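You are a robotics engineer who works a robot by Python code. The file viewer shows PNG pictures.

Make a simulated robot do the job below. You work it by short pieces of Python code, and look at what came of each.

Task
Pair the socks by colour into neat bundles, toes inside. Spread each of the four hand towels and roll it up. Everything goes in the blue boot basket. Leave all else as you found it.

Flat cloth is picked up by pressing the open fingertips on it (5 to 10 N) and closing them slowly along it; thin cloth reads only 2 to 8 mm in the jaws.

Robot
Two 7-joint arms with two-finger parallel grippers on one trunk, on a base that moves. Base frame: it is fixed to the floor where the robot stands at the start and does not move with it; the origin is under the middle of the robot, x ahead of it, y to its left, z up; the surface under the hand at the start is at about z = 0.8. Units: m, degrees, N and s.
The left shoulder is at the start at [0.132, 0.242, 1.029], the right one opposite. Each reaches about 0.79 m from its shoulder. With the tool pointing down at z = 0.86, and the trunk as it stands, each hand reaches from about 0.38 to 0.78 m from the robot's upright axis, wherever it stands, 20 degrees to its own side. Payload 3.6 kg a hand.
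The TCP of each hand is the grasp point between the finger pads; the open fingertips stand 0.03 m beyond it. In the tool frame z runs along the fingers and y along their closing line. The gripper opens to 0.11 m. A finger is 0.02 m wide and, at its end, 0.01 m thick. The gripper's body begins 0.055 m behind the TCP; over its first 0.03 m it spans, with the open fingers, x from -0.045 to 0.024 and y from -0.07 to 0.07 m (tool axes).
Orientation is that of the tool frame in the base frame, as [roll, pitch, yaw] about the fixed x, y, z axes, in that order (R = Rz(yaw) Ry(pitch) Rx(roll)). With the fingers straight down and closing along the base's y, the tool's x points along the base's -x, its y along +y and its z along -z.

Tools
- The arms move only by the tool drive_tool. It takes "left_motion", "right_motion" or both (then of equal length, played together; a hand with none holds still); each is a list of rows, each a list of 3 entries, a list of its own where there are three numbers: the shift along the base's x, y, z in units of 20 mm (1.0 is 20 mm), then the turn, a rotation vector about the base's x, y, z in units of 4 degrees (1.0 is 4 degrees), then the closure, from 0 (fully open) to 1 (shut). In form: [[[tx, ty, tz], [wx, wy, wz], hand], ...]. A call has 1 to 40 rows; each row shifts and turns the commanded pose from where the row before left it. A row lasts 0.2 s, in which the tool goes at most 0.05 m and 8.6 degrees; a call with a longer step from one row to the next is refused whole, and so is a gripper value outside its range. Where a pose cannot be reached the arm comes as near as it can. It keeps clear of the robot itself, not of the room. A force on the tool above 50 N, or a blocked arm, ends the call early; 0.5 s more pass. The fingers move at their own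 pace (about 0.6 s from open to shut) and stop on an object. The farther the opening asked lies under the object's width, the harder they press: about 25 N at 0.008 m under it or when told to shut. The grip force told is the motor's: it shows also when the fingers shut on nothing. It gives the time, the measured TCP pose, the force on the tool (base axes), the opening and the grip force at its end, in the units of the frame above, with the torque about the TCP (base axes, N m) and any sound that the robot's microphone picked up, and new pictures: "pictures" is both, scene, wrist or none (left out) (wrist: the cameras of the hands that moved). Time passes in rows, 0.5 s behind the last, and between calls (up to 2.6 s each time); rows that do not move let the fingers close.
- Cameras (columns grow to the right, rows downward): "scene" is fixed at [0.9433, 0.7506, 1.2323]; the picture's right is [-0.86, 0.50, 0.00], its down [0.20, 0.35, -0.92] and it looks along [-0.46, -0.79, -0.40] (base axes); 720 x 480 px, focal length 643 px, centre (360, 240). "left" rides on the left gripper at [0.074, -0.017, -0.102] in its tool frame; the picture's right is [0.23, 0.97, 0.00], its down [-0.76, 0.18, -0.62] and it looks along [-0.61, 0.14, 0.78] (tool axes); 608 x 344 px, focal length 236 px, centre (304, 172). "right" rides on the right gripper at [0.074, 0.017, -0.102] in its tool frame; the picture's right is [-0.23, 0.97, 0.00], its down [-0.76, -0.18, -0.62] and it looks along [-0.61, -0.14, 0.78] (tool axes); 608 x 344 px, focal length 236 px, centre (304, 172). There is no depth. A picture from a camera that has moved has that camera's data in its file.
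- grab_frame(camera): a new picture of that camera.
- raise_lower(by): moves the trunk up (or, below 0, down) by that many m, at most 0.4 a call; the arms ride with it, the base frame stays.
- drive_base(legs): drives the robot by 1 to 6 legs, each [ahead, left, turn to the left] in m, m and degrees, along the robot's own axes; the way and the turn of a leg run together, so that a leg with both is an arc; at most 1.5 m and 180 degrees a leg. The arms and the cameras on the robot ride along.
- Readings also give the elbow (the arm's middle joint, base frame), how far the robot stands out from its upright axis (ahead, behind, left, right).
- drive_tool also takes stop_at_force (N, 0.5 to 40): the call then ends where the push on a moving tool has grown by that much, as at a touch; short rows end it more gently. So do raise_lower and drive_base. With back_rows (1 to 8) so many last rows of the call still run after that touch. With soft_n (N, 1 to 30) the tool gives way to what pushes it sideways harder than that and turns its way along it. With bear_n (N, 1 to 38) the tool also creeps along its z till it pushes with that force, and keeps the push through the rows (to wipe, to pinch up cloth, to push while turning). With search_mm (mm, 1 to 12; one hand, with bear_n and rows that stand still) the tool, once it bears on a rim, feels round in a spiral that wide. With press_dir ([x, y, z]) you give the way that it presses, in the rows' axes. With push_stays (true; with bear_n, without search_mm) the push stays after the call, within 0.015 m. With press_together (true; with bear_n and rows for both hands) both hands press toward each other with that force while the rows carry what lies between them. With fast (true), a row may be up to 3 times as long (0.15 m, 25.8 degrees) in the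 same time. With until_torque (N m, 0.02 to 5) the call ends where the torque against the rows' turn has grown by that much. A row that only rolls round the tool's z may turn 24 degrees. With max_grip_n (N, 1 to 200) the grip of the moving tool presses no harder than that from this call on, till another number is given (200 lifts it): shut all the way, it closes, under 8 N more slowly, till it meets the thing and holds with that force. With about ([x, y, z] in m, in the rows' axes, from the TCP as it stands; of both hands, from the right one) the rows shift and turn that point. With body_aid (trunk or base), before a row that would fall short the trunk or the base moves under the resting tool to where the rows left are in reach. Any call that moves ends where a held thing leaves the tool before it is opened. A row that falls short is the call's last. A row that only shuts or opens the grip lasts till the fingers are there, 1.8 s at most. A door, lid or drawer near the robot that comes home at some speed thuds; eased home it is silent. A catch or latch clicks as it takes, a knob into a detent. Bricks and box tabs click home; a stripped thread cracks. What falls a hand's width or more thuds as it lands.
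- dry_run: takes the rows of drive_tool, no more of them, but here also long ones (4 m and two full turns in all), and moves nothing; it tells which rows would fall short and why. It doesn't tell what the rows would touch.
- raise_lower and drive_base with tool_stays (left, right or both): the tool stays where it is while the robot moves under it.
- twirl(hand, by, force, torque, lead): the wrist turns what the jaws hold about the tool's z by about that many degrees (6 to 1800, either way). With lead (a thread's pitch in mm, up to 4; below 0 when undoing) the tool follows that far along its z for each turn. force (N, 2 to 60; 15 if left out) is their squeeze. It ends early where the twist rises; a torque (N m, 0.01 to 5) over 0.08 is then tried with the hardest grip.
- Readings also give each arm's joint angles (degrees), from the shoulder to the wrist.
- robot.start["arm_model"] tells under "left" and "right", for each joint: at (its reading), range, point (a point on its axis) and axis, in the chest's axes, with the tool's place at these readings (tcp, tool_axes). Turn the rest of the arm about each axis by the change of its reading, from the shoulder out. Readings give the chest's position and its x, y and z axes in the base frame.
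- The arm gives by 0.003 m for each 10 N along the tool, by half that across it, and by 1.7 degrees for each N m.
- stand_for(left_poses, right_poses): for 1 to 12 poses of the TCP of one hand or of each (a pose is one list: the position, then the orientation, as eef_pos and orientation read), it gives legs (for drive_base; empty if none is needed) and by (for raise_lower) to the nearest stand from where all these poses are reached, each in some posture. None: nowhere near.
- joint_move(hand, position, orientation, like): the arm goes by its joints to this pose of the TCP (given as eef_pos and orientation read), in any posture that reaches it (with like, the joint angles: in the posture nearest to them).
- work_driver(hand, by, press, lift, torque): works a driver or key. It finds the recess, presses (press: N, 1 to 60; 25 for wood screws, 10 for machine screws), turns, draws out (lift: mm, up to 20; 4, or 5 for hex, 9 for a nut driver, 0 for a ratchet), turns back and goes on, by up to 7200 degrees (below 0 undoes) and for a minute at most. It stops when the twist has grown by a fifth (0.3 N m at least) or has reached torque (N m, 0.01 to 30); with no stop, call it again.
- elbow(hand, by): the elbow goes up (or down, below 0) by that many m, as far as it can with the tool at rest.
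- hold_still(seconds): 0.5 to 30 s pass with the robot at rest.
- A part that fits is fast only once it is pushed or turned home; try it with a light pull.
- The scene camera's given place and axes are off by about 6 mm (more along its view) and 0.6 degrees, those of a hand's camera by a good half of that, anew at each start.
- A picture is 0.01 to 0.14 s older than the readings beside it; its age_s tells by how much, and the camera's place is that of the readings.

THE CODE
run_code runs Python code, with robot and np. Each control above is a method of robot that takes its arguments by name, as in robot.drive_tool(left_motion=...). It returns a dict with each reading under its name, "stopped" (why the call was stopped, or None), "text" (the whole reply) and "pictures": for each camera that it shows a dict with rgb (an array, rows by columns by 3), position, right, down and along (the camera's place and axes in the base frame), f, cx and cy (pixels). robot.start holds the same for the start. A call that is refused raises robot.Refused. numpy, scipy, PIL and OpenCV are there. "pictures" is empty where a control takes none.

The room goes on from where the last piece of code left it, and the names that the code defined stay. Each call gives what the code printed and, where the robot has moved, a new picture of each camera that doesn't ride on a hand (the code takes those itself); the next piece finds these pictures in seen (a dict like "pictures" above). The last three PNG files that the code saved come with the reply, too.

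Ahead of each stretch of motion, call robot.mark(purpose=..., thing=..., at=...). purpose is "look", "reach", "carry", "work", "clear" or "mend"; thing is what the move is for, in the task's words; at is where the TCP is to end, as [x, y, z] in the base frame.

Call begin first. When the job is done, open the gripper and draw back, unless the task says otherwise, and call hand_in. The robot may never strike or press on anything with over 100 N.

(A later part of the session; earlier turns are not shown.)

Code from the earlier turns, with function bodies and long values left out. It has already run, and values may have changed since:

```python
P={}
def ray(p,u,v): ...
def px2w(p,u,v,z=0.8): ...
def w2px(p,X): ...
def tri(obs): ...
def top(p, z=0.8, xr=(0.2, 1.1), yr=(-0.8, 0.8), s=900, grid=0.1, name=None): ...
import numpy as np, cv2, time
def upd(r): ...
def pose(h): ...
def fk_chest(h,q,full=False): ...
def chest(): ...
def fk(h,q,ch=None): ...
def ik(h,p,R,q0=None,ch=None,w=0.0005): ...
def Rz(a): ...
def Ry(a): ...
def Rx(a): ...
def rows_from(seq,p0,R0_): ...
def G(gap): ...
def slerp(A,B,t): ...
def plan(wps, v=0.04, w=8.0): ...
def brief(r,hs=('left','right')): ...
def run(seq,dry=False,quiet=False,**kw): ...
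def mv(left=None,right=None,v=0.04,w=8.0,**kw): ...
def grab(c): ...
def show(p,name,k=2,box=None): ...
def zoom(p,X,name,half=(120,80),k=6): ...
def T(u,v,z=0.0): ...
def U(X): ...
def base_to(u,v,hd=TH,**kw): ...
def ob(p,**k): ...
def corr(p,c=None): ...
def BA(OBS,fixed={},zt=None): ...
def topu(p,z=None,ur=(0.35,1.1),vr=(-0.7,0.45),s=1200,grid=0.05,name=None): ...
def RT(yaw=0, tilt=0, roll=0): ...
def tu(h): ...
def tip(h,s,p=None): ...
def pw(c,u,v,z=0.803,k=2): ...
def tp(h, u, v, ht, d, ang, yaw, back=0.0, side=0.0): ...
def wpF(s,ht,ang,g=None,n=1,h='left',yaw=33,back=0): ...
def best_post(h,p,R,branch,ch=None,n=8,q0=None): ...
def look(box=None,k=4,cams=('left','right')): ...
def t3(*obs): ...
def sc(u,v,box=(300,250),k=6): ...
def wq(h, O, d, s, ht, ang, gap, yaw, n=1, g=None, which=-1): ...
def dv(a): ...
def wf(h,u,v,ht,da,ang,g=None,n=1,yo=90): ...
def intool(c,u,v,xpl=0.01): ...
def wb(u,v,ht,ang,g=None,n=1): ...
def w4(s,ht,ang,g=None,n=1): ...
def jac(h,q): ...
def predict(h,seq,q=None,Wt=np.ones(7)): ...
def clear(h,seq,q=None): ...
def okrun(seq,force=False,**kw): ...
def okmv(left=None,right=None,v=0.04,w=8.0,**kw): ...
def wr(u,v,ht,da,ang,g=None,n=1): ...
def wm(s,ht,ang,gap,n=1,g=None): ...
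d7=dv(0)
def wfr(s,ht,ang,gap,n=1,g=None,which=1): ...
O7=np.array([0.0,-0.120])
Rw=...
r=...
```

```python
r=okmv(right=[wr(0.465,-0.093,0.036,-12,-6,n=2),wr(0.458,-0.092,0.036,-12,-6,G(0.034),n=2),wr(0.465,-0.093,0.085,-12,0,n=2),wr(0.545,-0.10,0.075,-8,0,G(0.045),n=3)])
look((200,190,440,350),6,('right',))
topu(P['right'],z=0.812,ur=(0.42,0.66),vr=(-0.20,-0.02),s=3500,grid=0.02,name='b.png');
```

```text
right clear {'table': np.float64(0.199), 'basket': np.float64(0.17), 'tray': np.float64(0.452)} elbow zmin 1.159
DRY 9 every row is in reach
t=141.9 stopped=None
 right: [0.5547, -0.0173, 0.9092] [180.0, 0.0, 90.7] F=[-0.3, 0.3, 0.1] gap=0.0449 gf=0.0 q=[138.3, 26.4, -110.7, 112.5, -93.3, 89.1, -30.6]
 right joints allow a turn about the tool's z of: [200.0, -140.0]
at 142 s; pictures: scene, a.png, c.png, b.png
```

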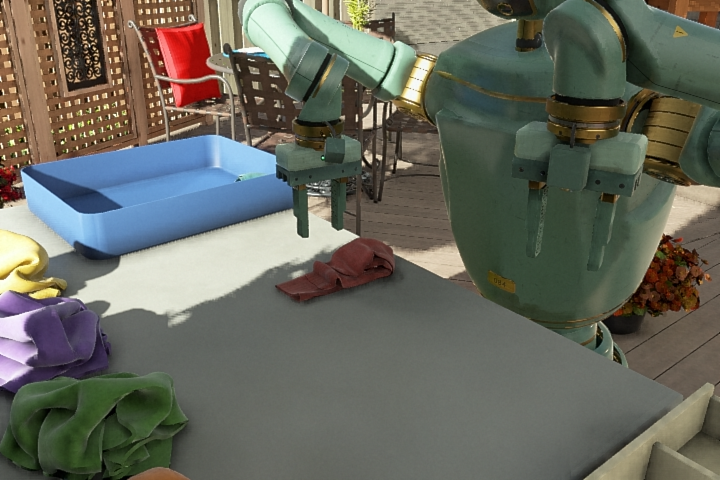

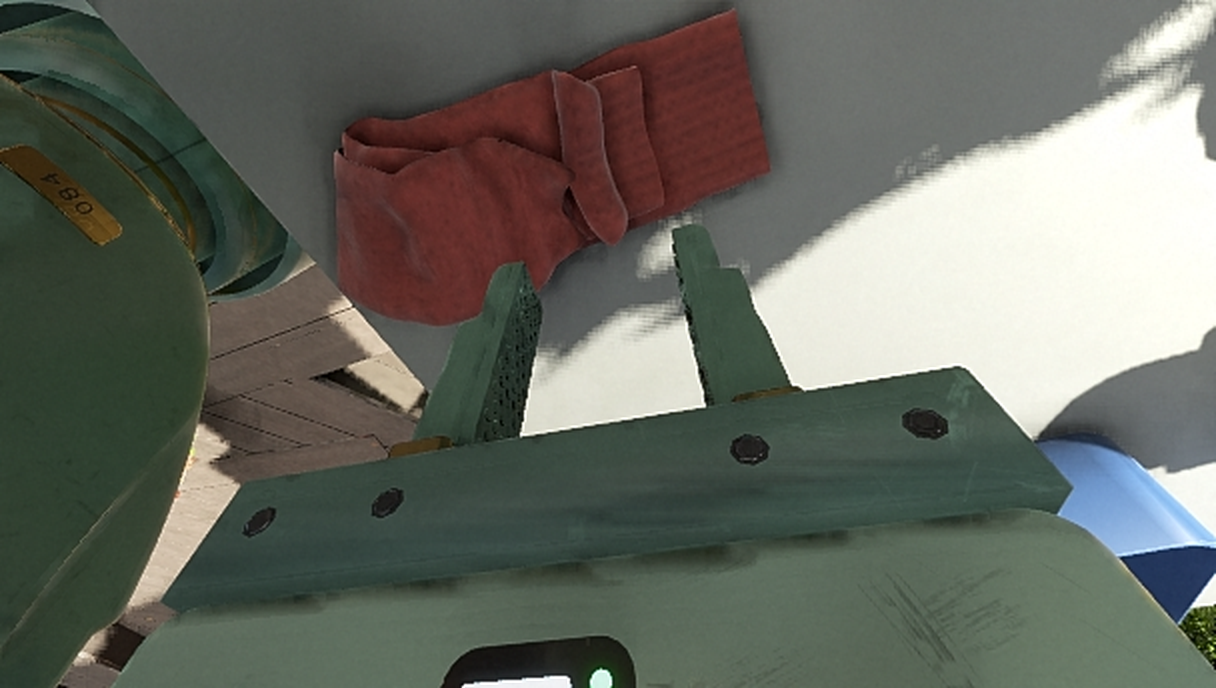

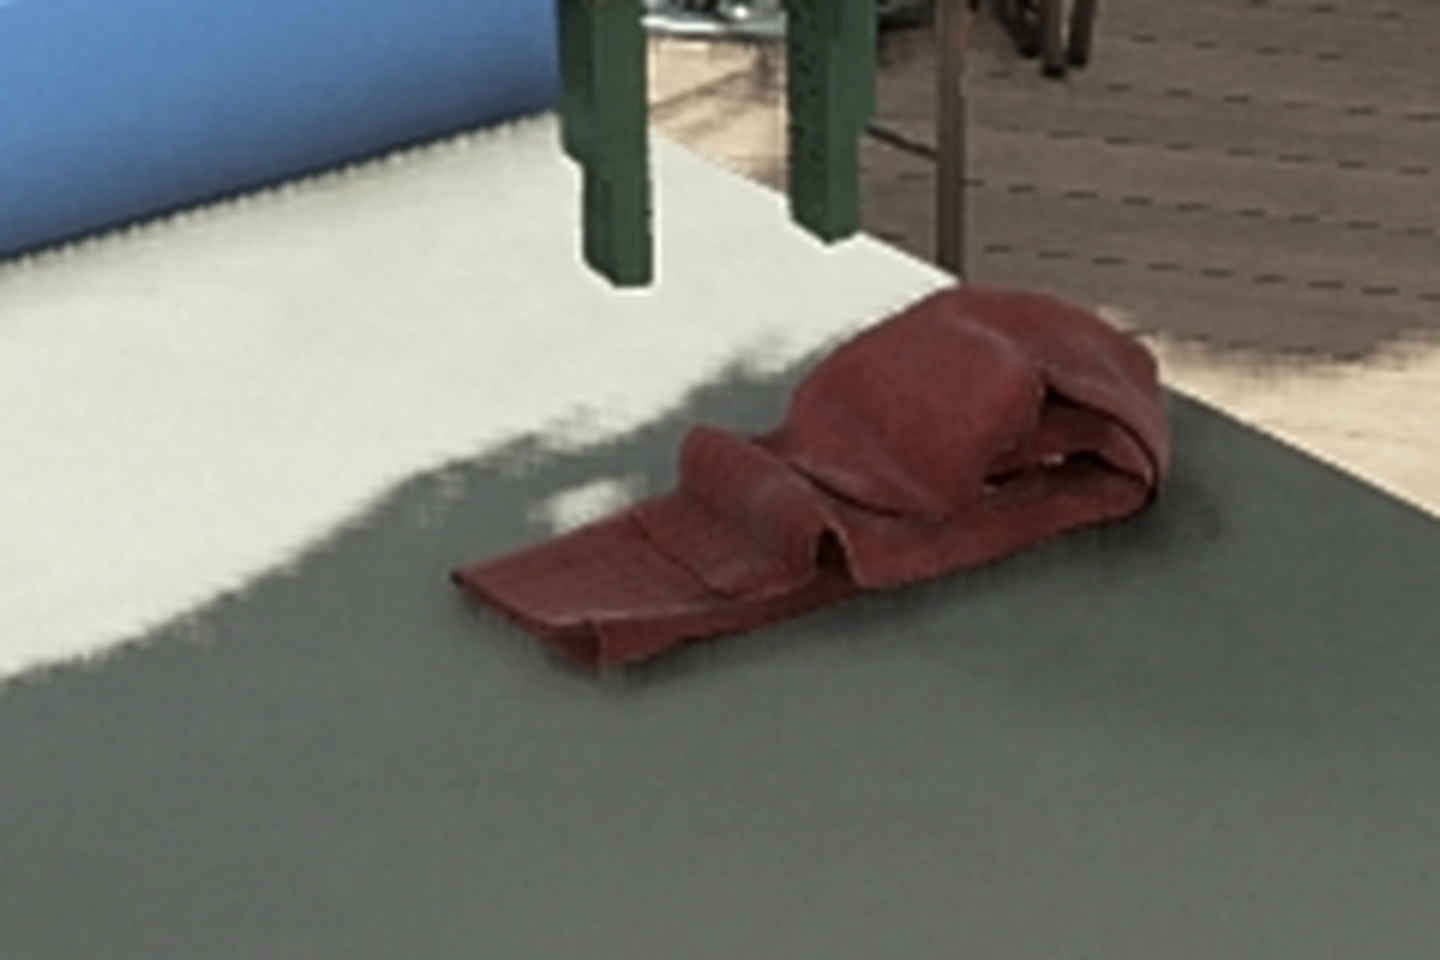

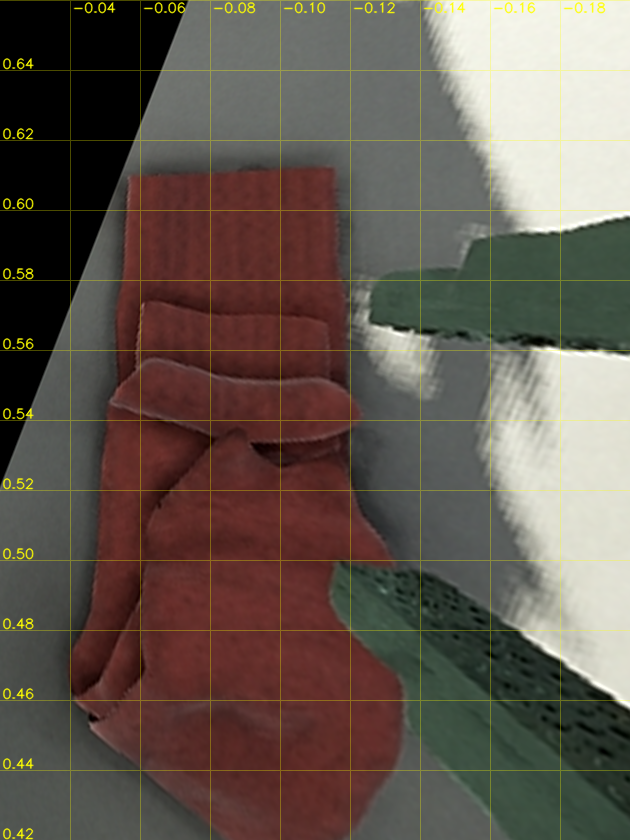

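```python
Rw=[wr(0.563,-0.087,0.03,0,8,G(0.004),n=3),wr(0.563,-0.087,0.0058,0,8,n=3),wr(0.598,-0.087,0.0058,0,8,n=5),wr(0.597,-0.087,0.03,0,0,G(0.02),n=2),wr(0.585,-0.087,0.035,0,0,G(0.036),n=1)]
r=okmv(right=Rw)
look((200,190,440,350),6,('right',))
topu(P['right'],z=0.812,ur=(0.42,0.66),vr=(-0.20,-0.02),s=3500,grid=0.02,name='b.png');
```

```text
right clear {'table': np.float64(0.168), 'basket': np.float64(0.154), 'tray': np.float64(0.441)} elbow zmin 1.112
DRY 14 every row is in reach
t=145.0 stopped=None
 right: [0.5917, 0.0016, 0.8694] [-179.8, -0.2, 98.3] F=[0.0, 0.0, 0.1] gap=0.0359 gf=0.0 q=[132.1, 21.9, -113.1, 103.3, -95.7, 86.0, -41.1]
 right joints allow a turn about the tool's z of: [240.0, -130.0]
at 145 s; pictures: scene, a.png, c.png, b.png
```

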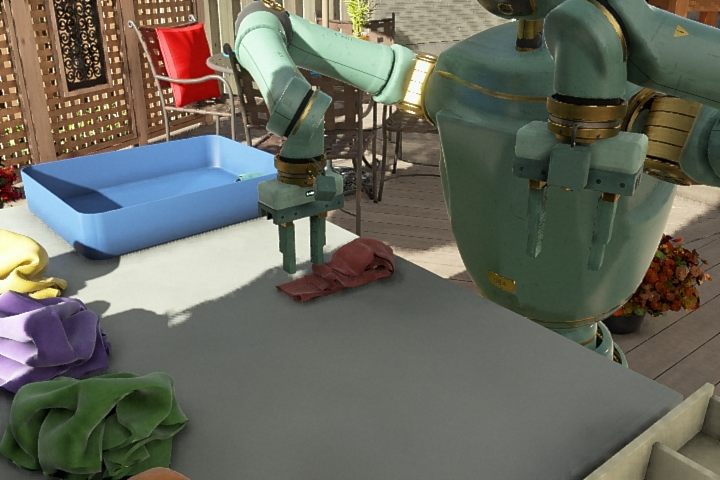

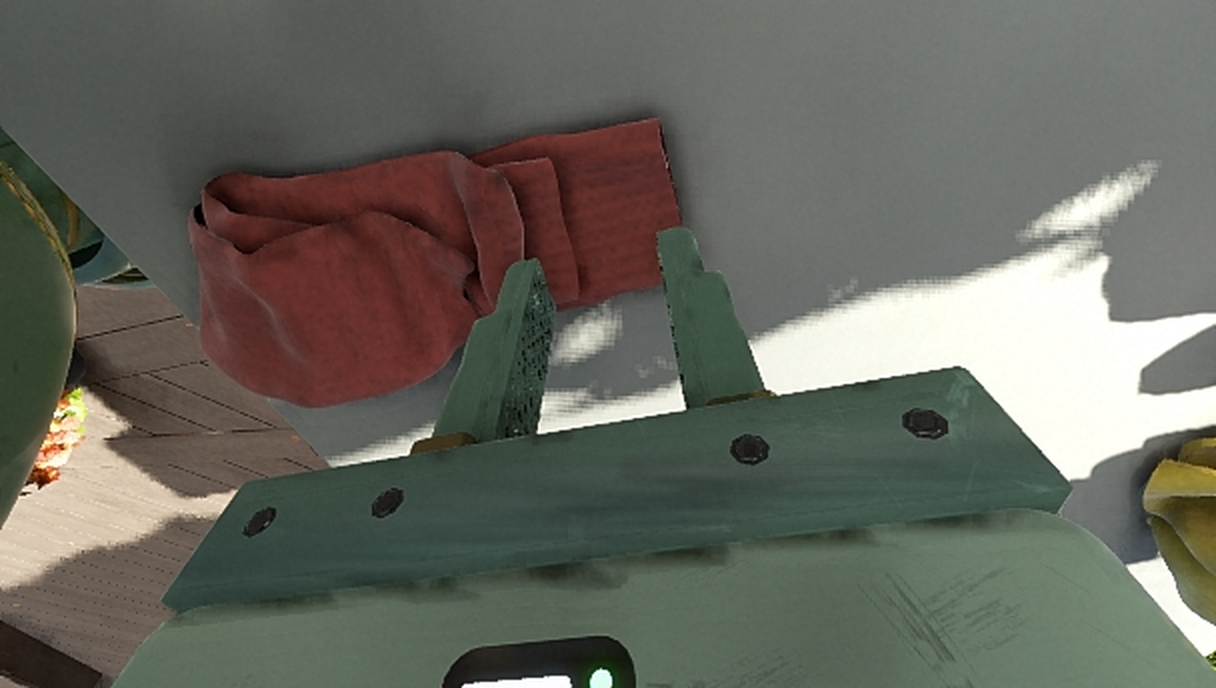

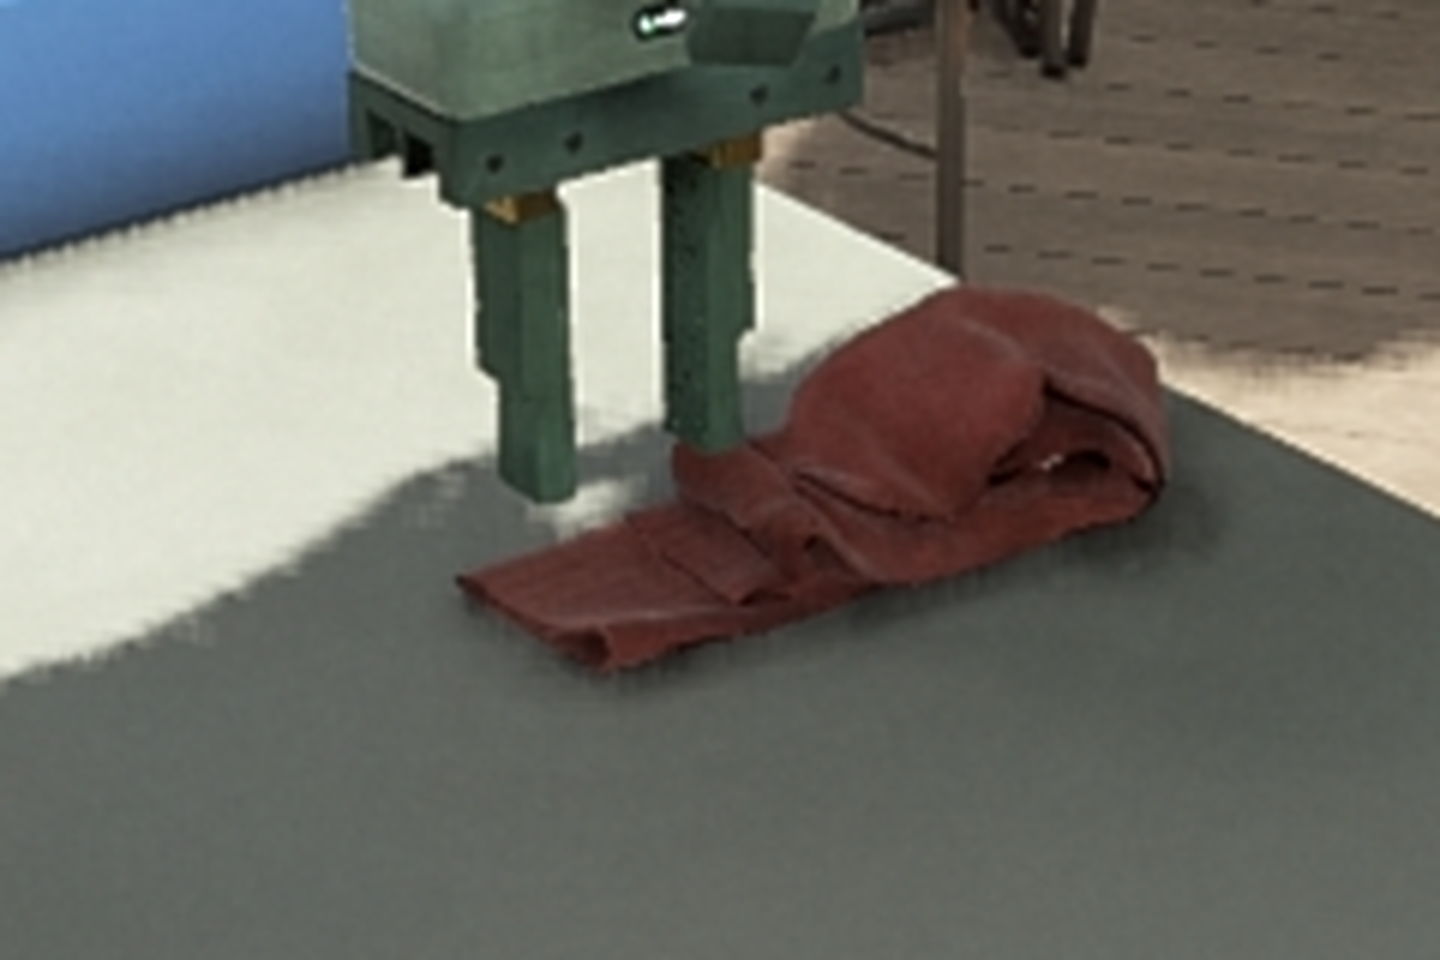

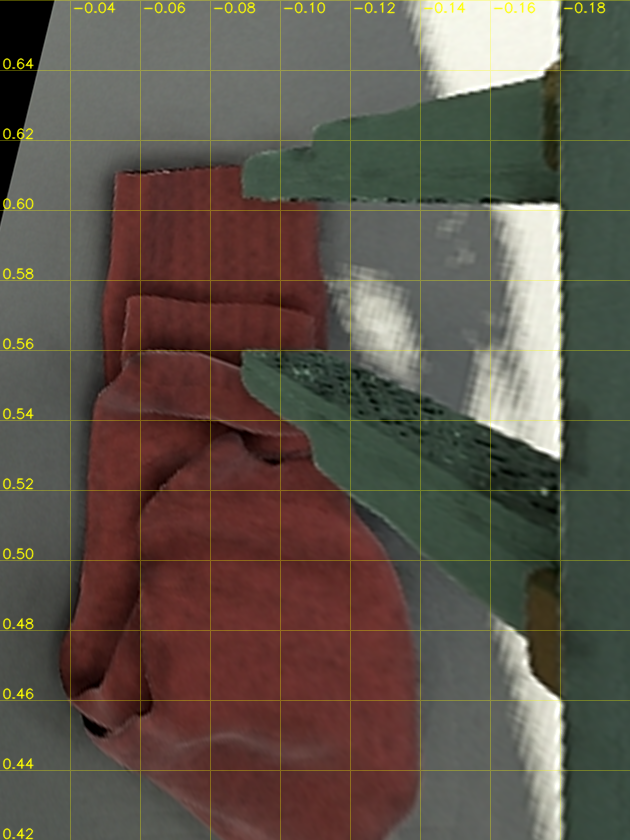

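```python
r=mv(right=[wr(0.570,-0.084,0.015,0,0,G(0.044),n=1),wr(0.570,-0.084,0.006,0,0,n=1)],quiet=True)
pr=pose('right')[0]
r=mv(right=[(None,None,None,3),(pr+T(0.014,0),None,G(0.014),6),(pr+T(0.017,0),None,1.0,1)],bear_n=6)
if r['right_finger_gap']>0.003:
    r=okmv(right=[wr(0.58,-0.085,0.06,0,-5,n=2),wr(0.53,-0.10,0.22,0,-28,n=5),wr(0.50,-0.11,0.345,0,-45,n=4)])
look((200,0,520,320),4,('right',))
```

```text
t=148.2 stopped=None
 right: [0.5919, 0.0046, 0.8388] [-179.6, 0.1, 98.9] F=[-2.1, 0.0, 6.5] gap=0.0025 gf=25.6 q=[128.5, 20.7, -114.4, 102.8, -98.0, 83.2, -39.5]
 right joints allow a turn about the tool's z of: [240.0, -130.0]
at 148 s; pictures: scene, a.png, c.png
```

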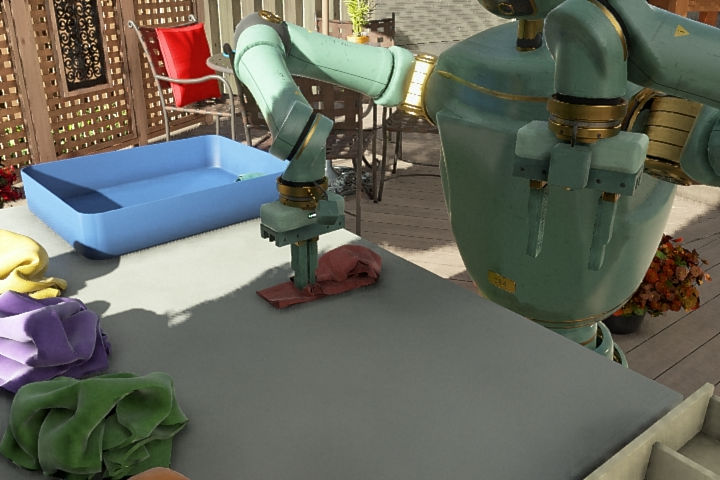

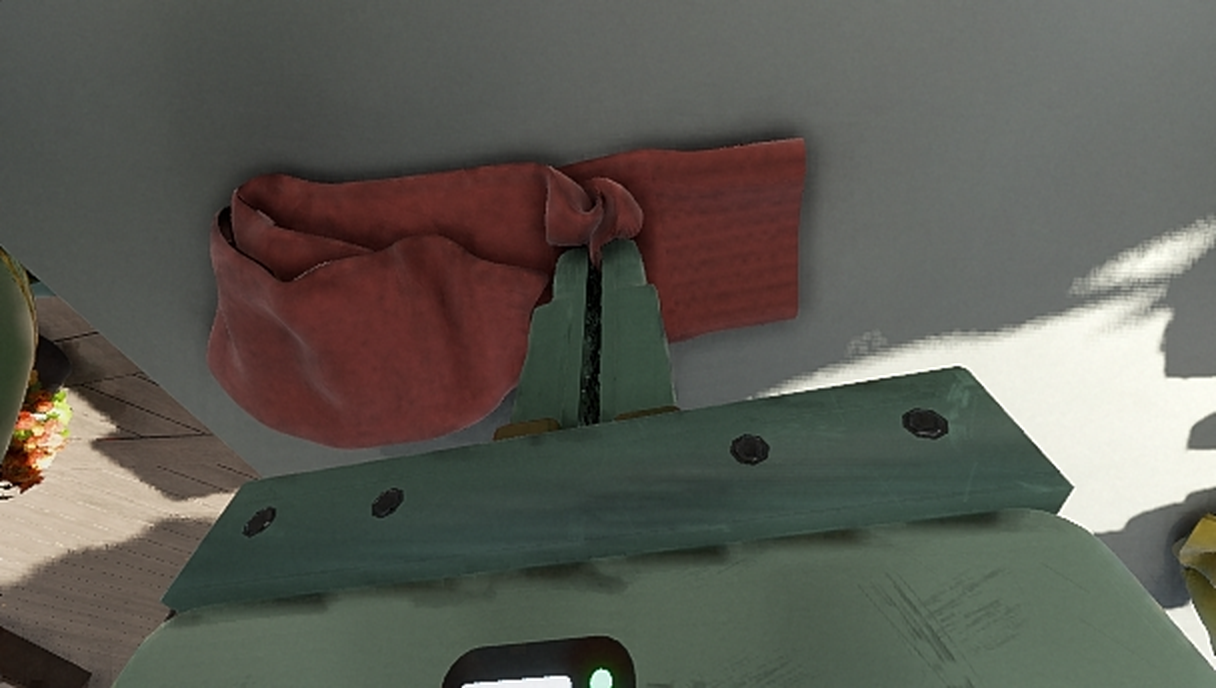

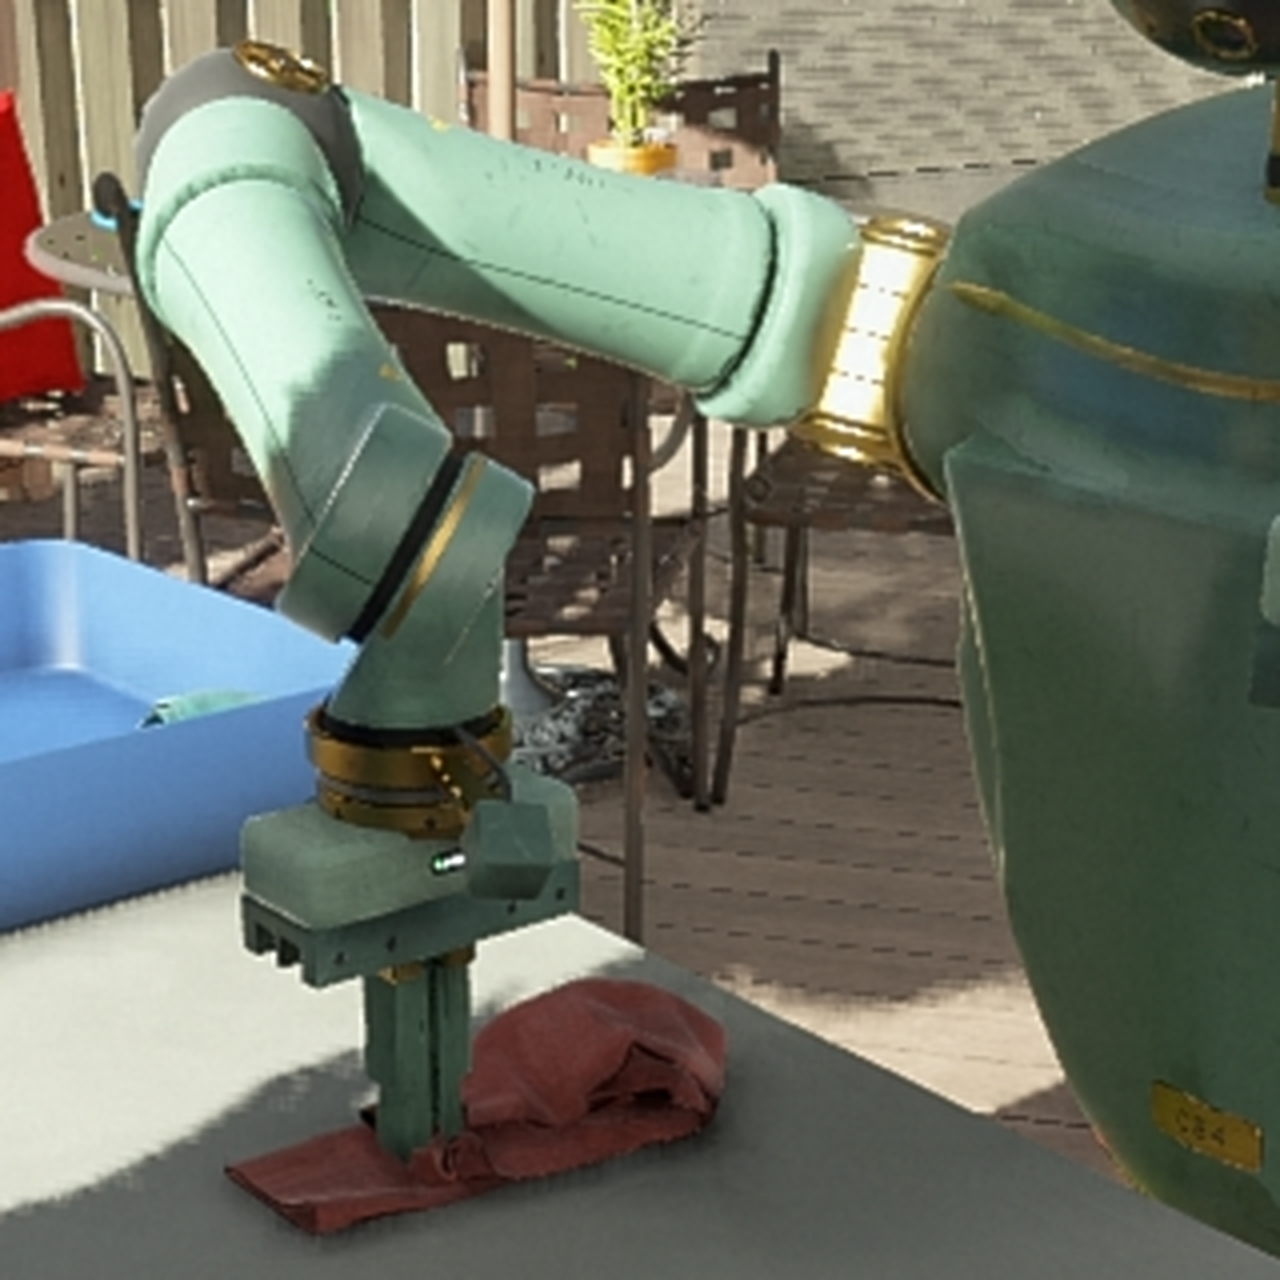

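```python
r=okmv(right=[wr(0.59,-0.084,0.018,0,0,n=2),wr(0.626,-0.083,0.014,0,0,n=4),wr(0.628,-0.083,0.010,0,0,G(0.022),n=2),wr(0.622,-0.083,0.032,0,0,G(0.036),n=2),wr(0.603,-0.082,0.03,0,0,None,n=1)])
look((200,190,440,350),6,('right',))
topu(P['right'],z=0.812,ur=(0.44,0.68),vr=(-0.20,-0.02),s=3500,grid=0.02,name='b.png');
```

```text
right clear {'table': np.float64(0.174), 'basket': np.float64(0.156), 'tray': np.float64(0.439)} elbow zmin 1.116
DRY 11 every row is in reach
t=150.9 stopped=None
 right: [0.6093, 0.0085, 0.8625] [179.4, 0.0, 98.5] F=[0.1, -0.2, 0.0] gap=0.0359 gf=0.0 q=[130.5, 20.1, -113.4, 99.0, -96.6, 85.8, -43.3]
 right joints allow a turn about the tool's z of: [220.0, -120.0]
at 151 s; pictures: scene, a.png, c.png, b.png
```

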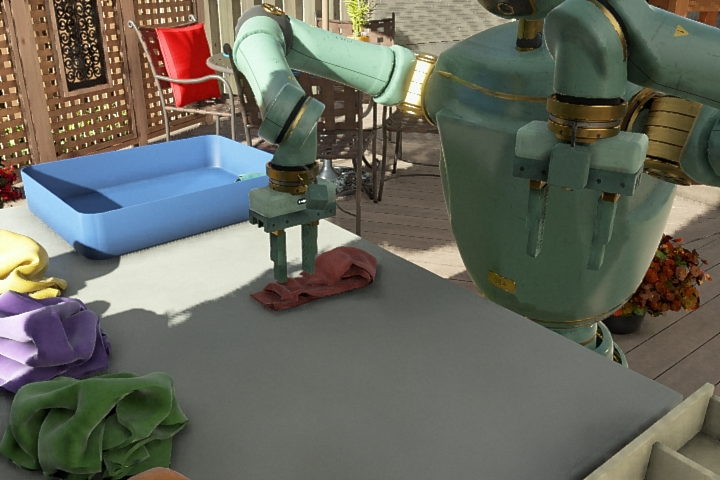

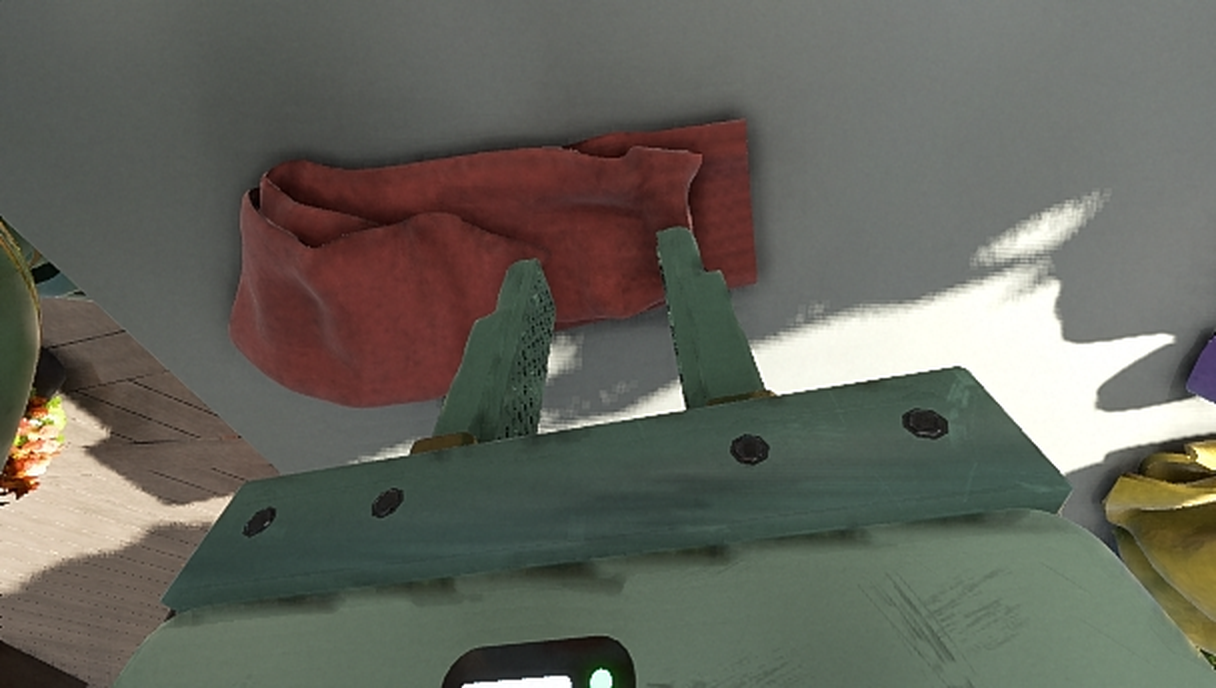

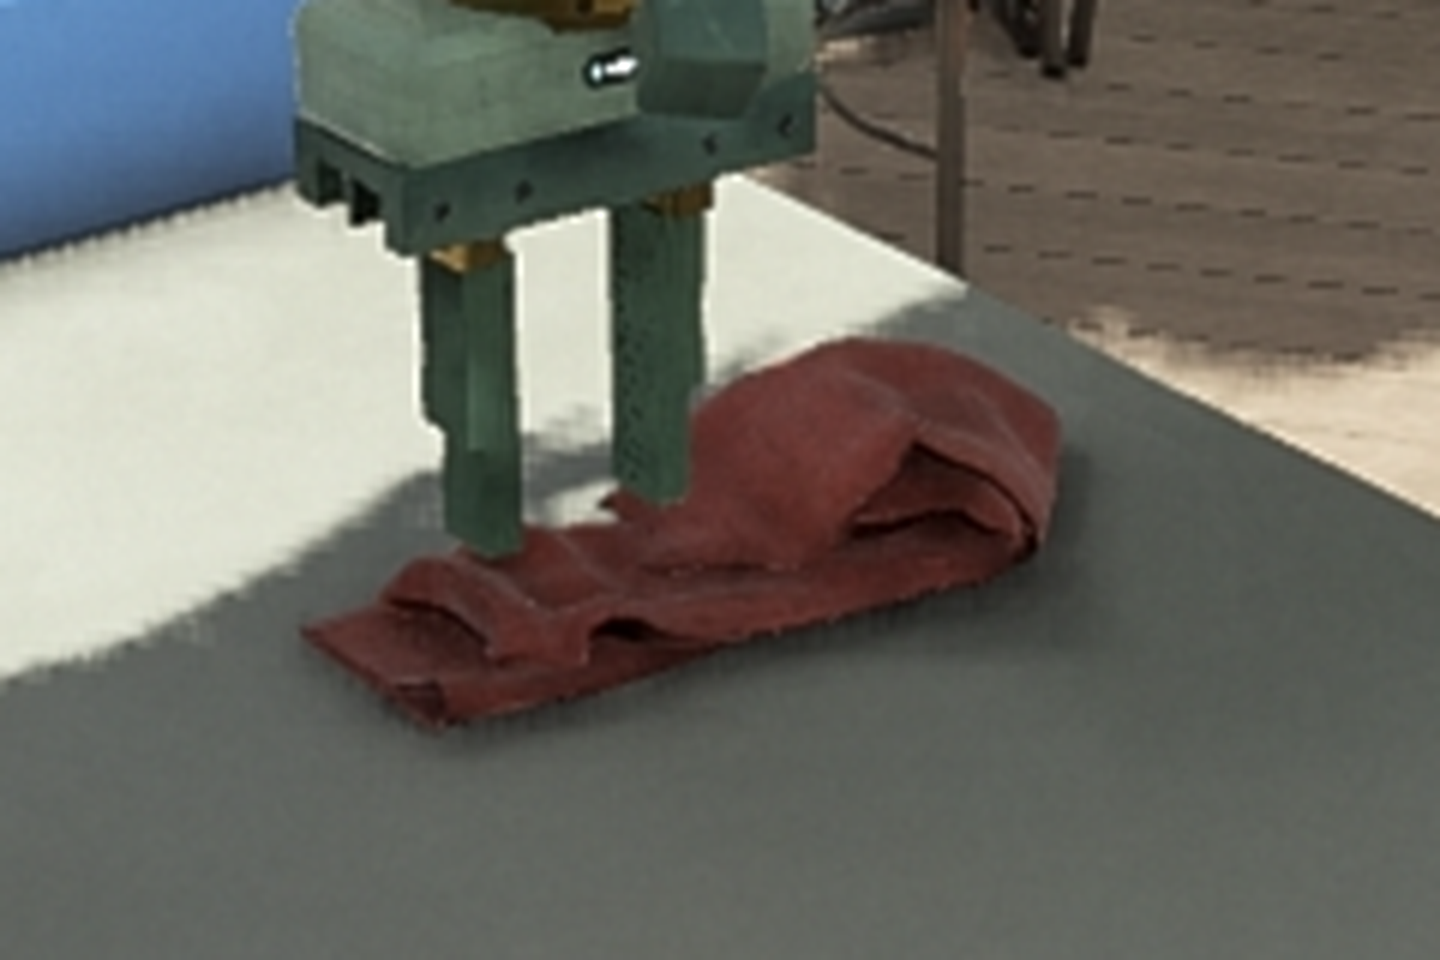

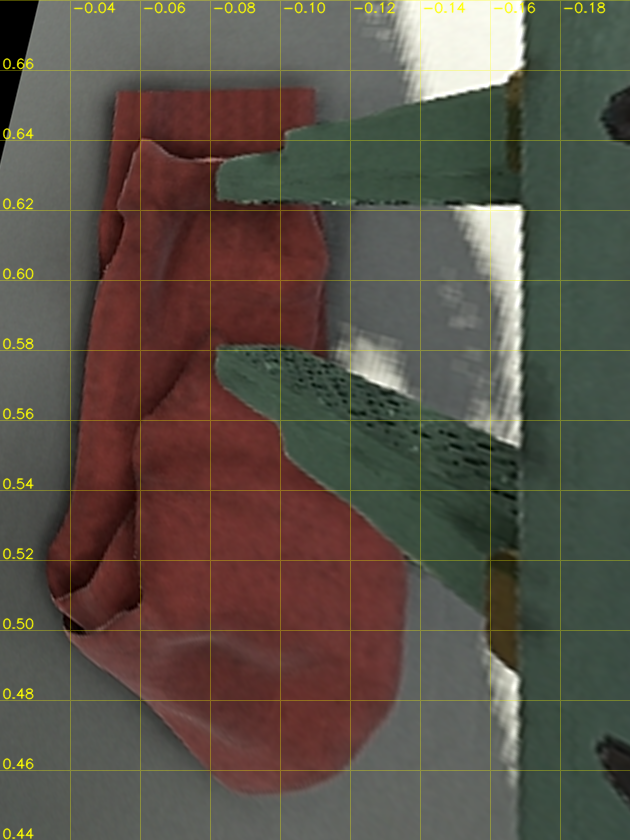

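```python
r=mv(right=[wr(0.618,-0.081,0.015,0,2,G(0.042),n=1),wr(0.618,-0.081,0.005,0,2,n=1)],quiet=True)
pr=pose('right')[0]
r=mv(right=[(None,None,None,4),(pr+T(-0.013,0),None,G(0.014),6),(pr+T(-0.016,0),None,1.0,1)],bear_n=7)
P['right']=grab('right'); show(P['right'],'b.png')
if r['right_finger_gap']>0.004:
    r=okmv(right=[wr(0.595,-0.085,0.06,0,-5,n=2),wr(0.54,-0.10,0.22,0,-28,n=5),wr(0.51,-0.11,0.345,0,-45,n=4)])
look((200,0,520,320),4,('right',))
```

```text
t=154.1 stopped=None
 right: [0.6087, 0.0115, 0.8366] [-178.2, 0.3, 98.5] F=[1.9, 0.7, 7.5] gap=0.0084 gf=10.1 q=[127.1, 18.7, -114.2, 96.6, -96.5, 85.0, -44.0]
 right joints allow a turn about the tool's z of: [220.0, -120.0]
right clear {'table': np.float64(0.195), 'basket': np.float64(0.161), 'tray': np.float64(0.446)} elbow zmin 1.134
DRY 11 every row is in reach
t=157.0 stopped=None
 right: [0.4996, -0.0369, 1.167] [135.6, -0.3, 98.7] F=[0.9, -0.9, 0.3] gap=0.0071 gf=6.9 q=[157.6, 31.9, -77.2, 121.6, -122.2, 124.9, -42.7]
 right joints allow a turn about the tool's z of: [240.0, -130.0]
at 157 s; pictures: scene, b.png, a.png, c.png
```

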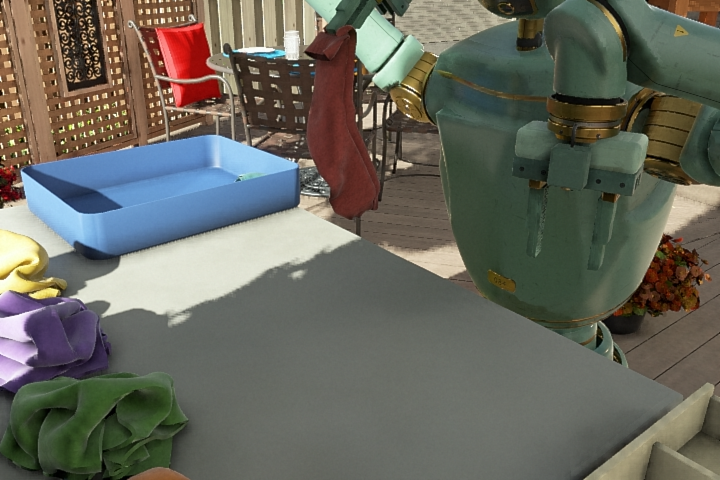

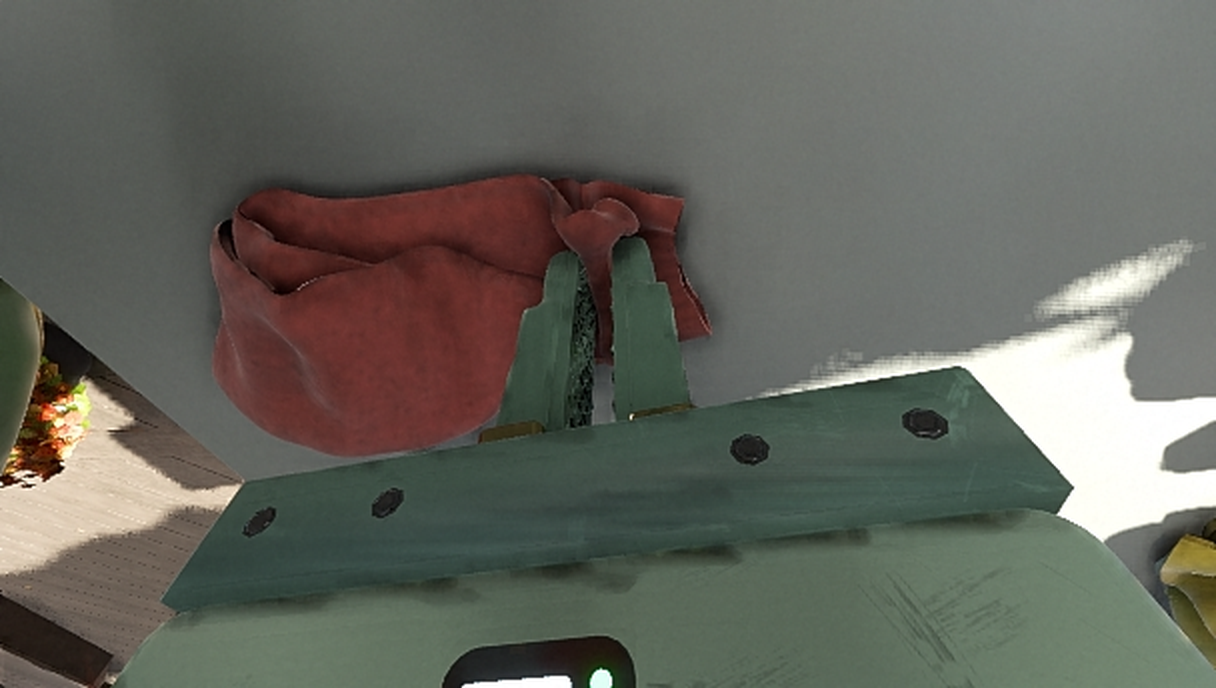

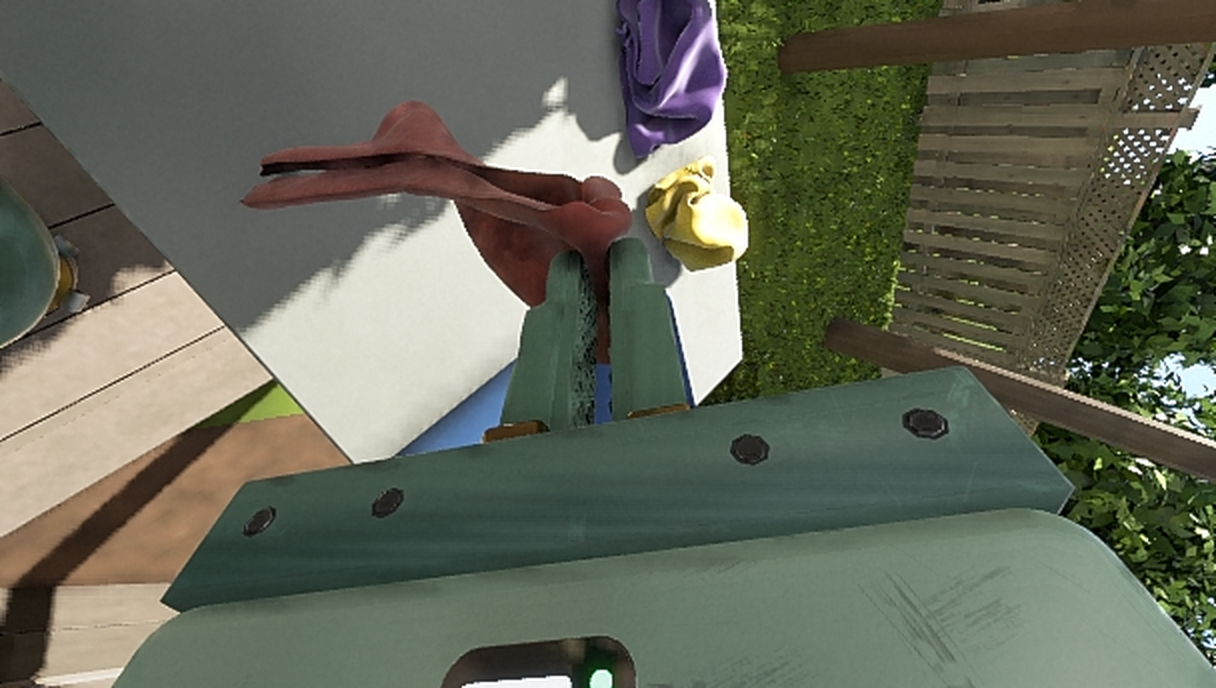

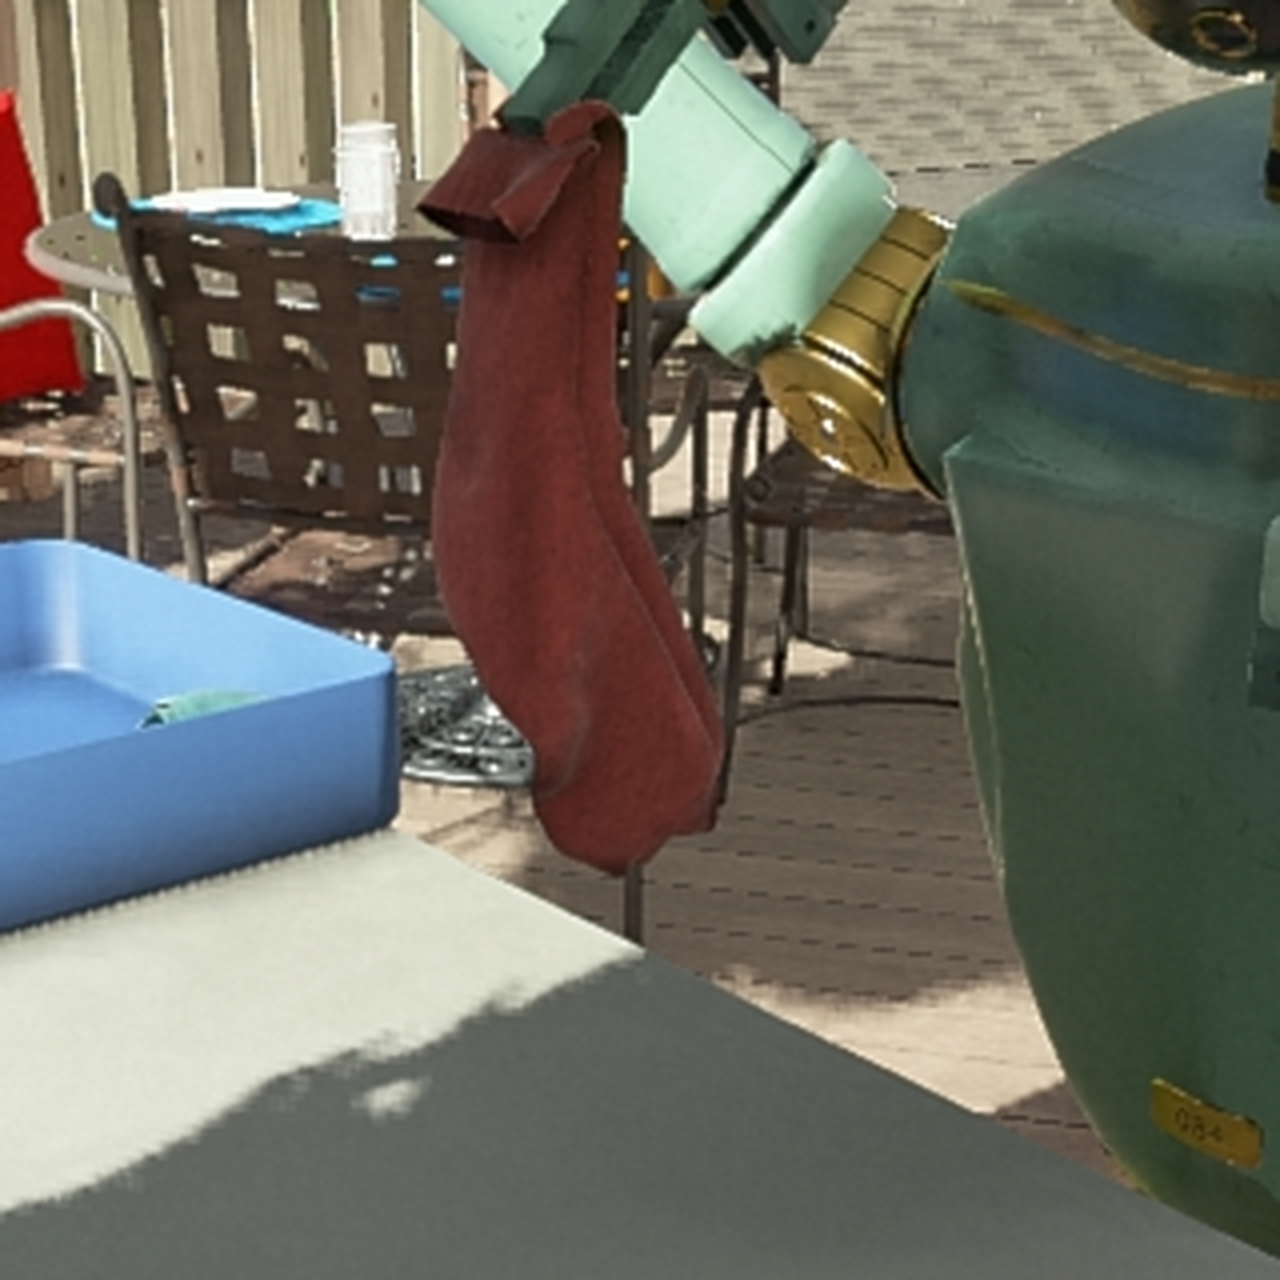

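```python
r=okmv(right=[wr(0.485,-0.115,0.29,0,-42,n=3),wr(0.515,-0.118,0.255,0,-38,n=2),wr(0.585,-0.122,0.195,0,-30,n=3),wr(0.665,-0.126,0.12,0,-20,n=4),wr(0.735,-0.128,0.05,0,-8,n=3),wr(0.750,-0.128,0.025,0,-2,n=2),wr(0.738,-0.128,0.008,0,0,n=2)])
look((160,200,440,350),5,('right',))
```

```text
right clear {'table': np.float64(0.172), 'basket': np.float64(0.124), 'tray': np.float64(0.481)} elbow zmin 1.048
DRY 19 every row is in reach
t=163.2 stopped=None
 right: [0.7483, -0.0154, 0.8422] [179.6, 0.0, 98.9] F=[0.4, 0.1, 1.9] gap=0.0069 gf=6.1 q=[113.3, 14.9, -99.1, 60.2, -114.5, 103.0, -78.2]
 right joints allow a turn about the tool's z of: [270.0, -90.0]
at 163 s; pictures: scene, a.png, c.png
```

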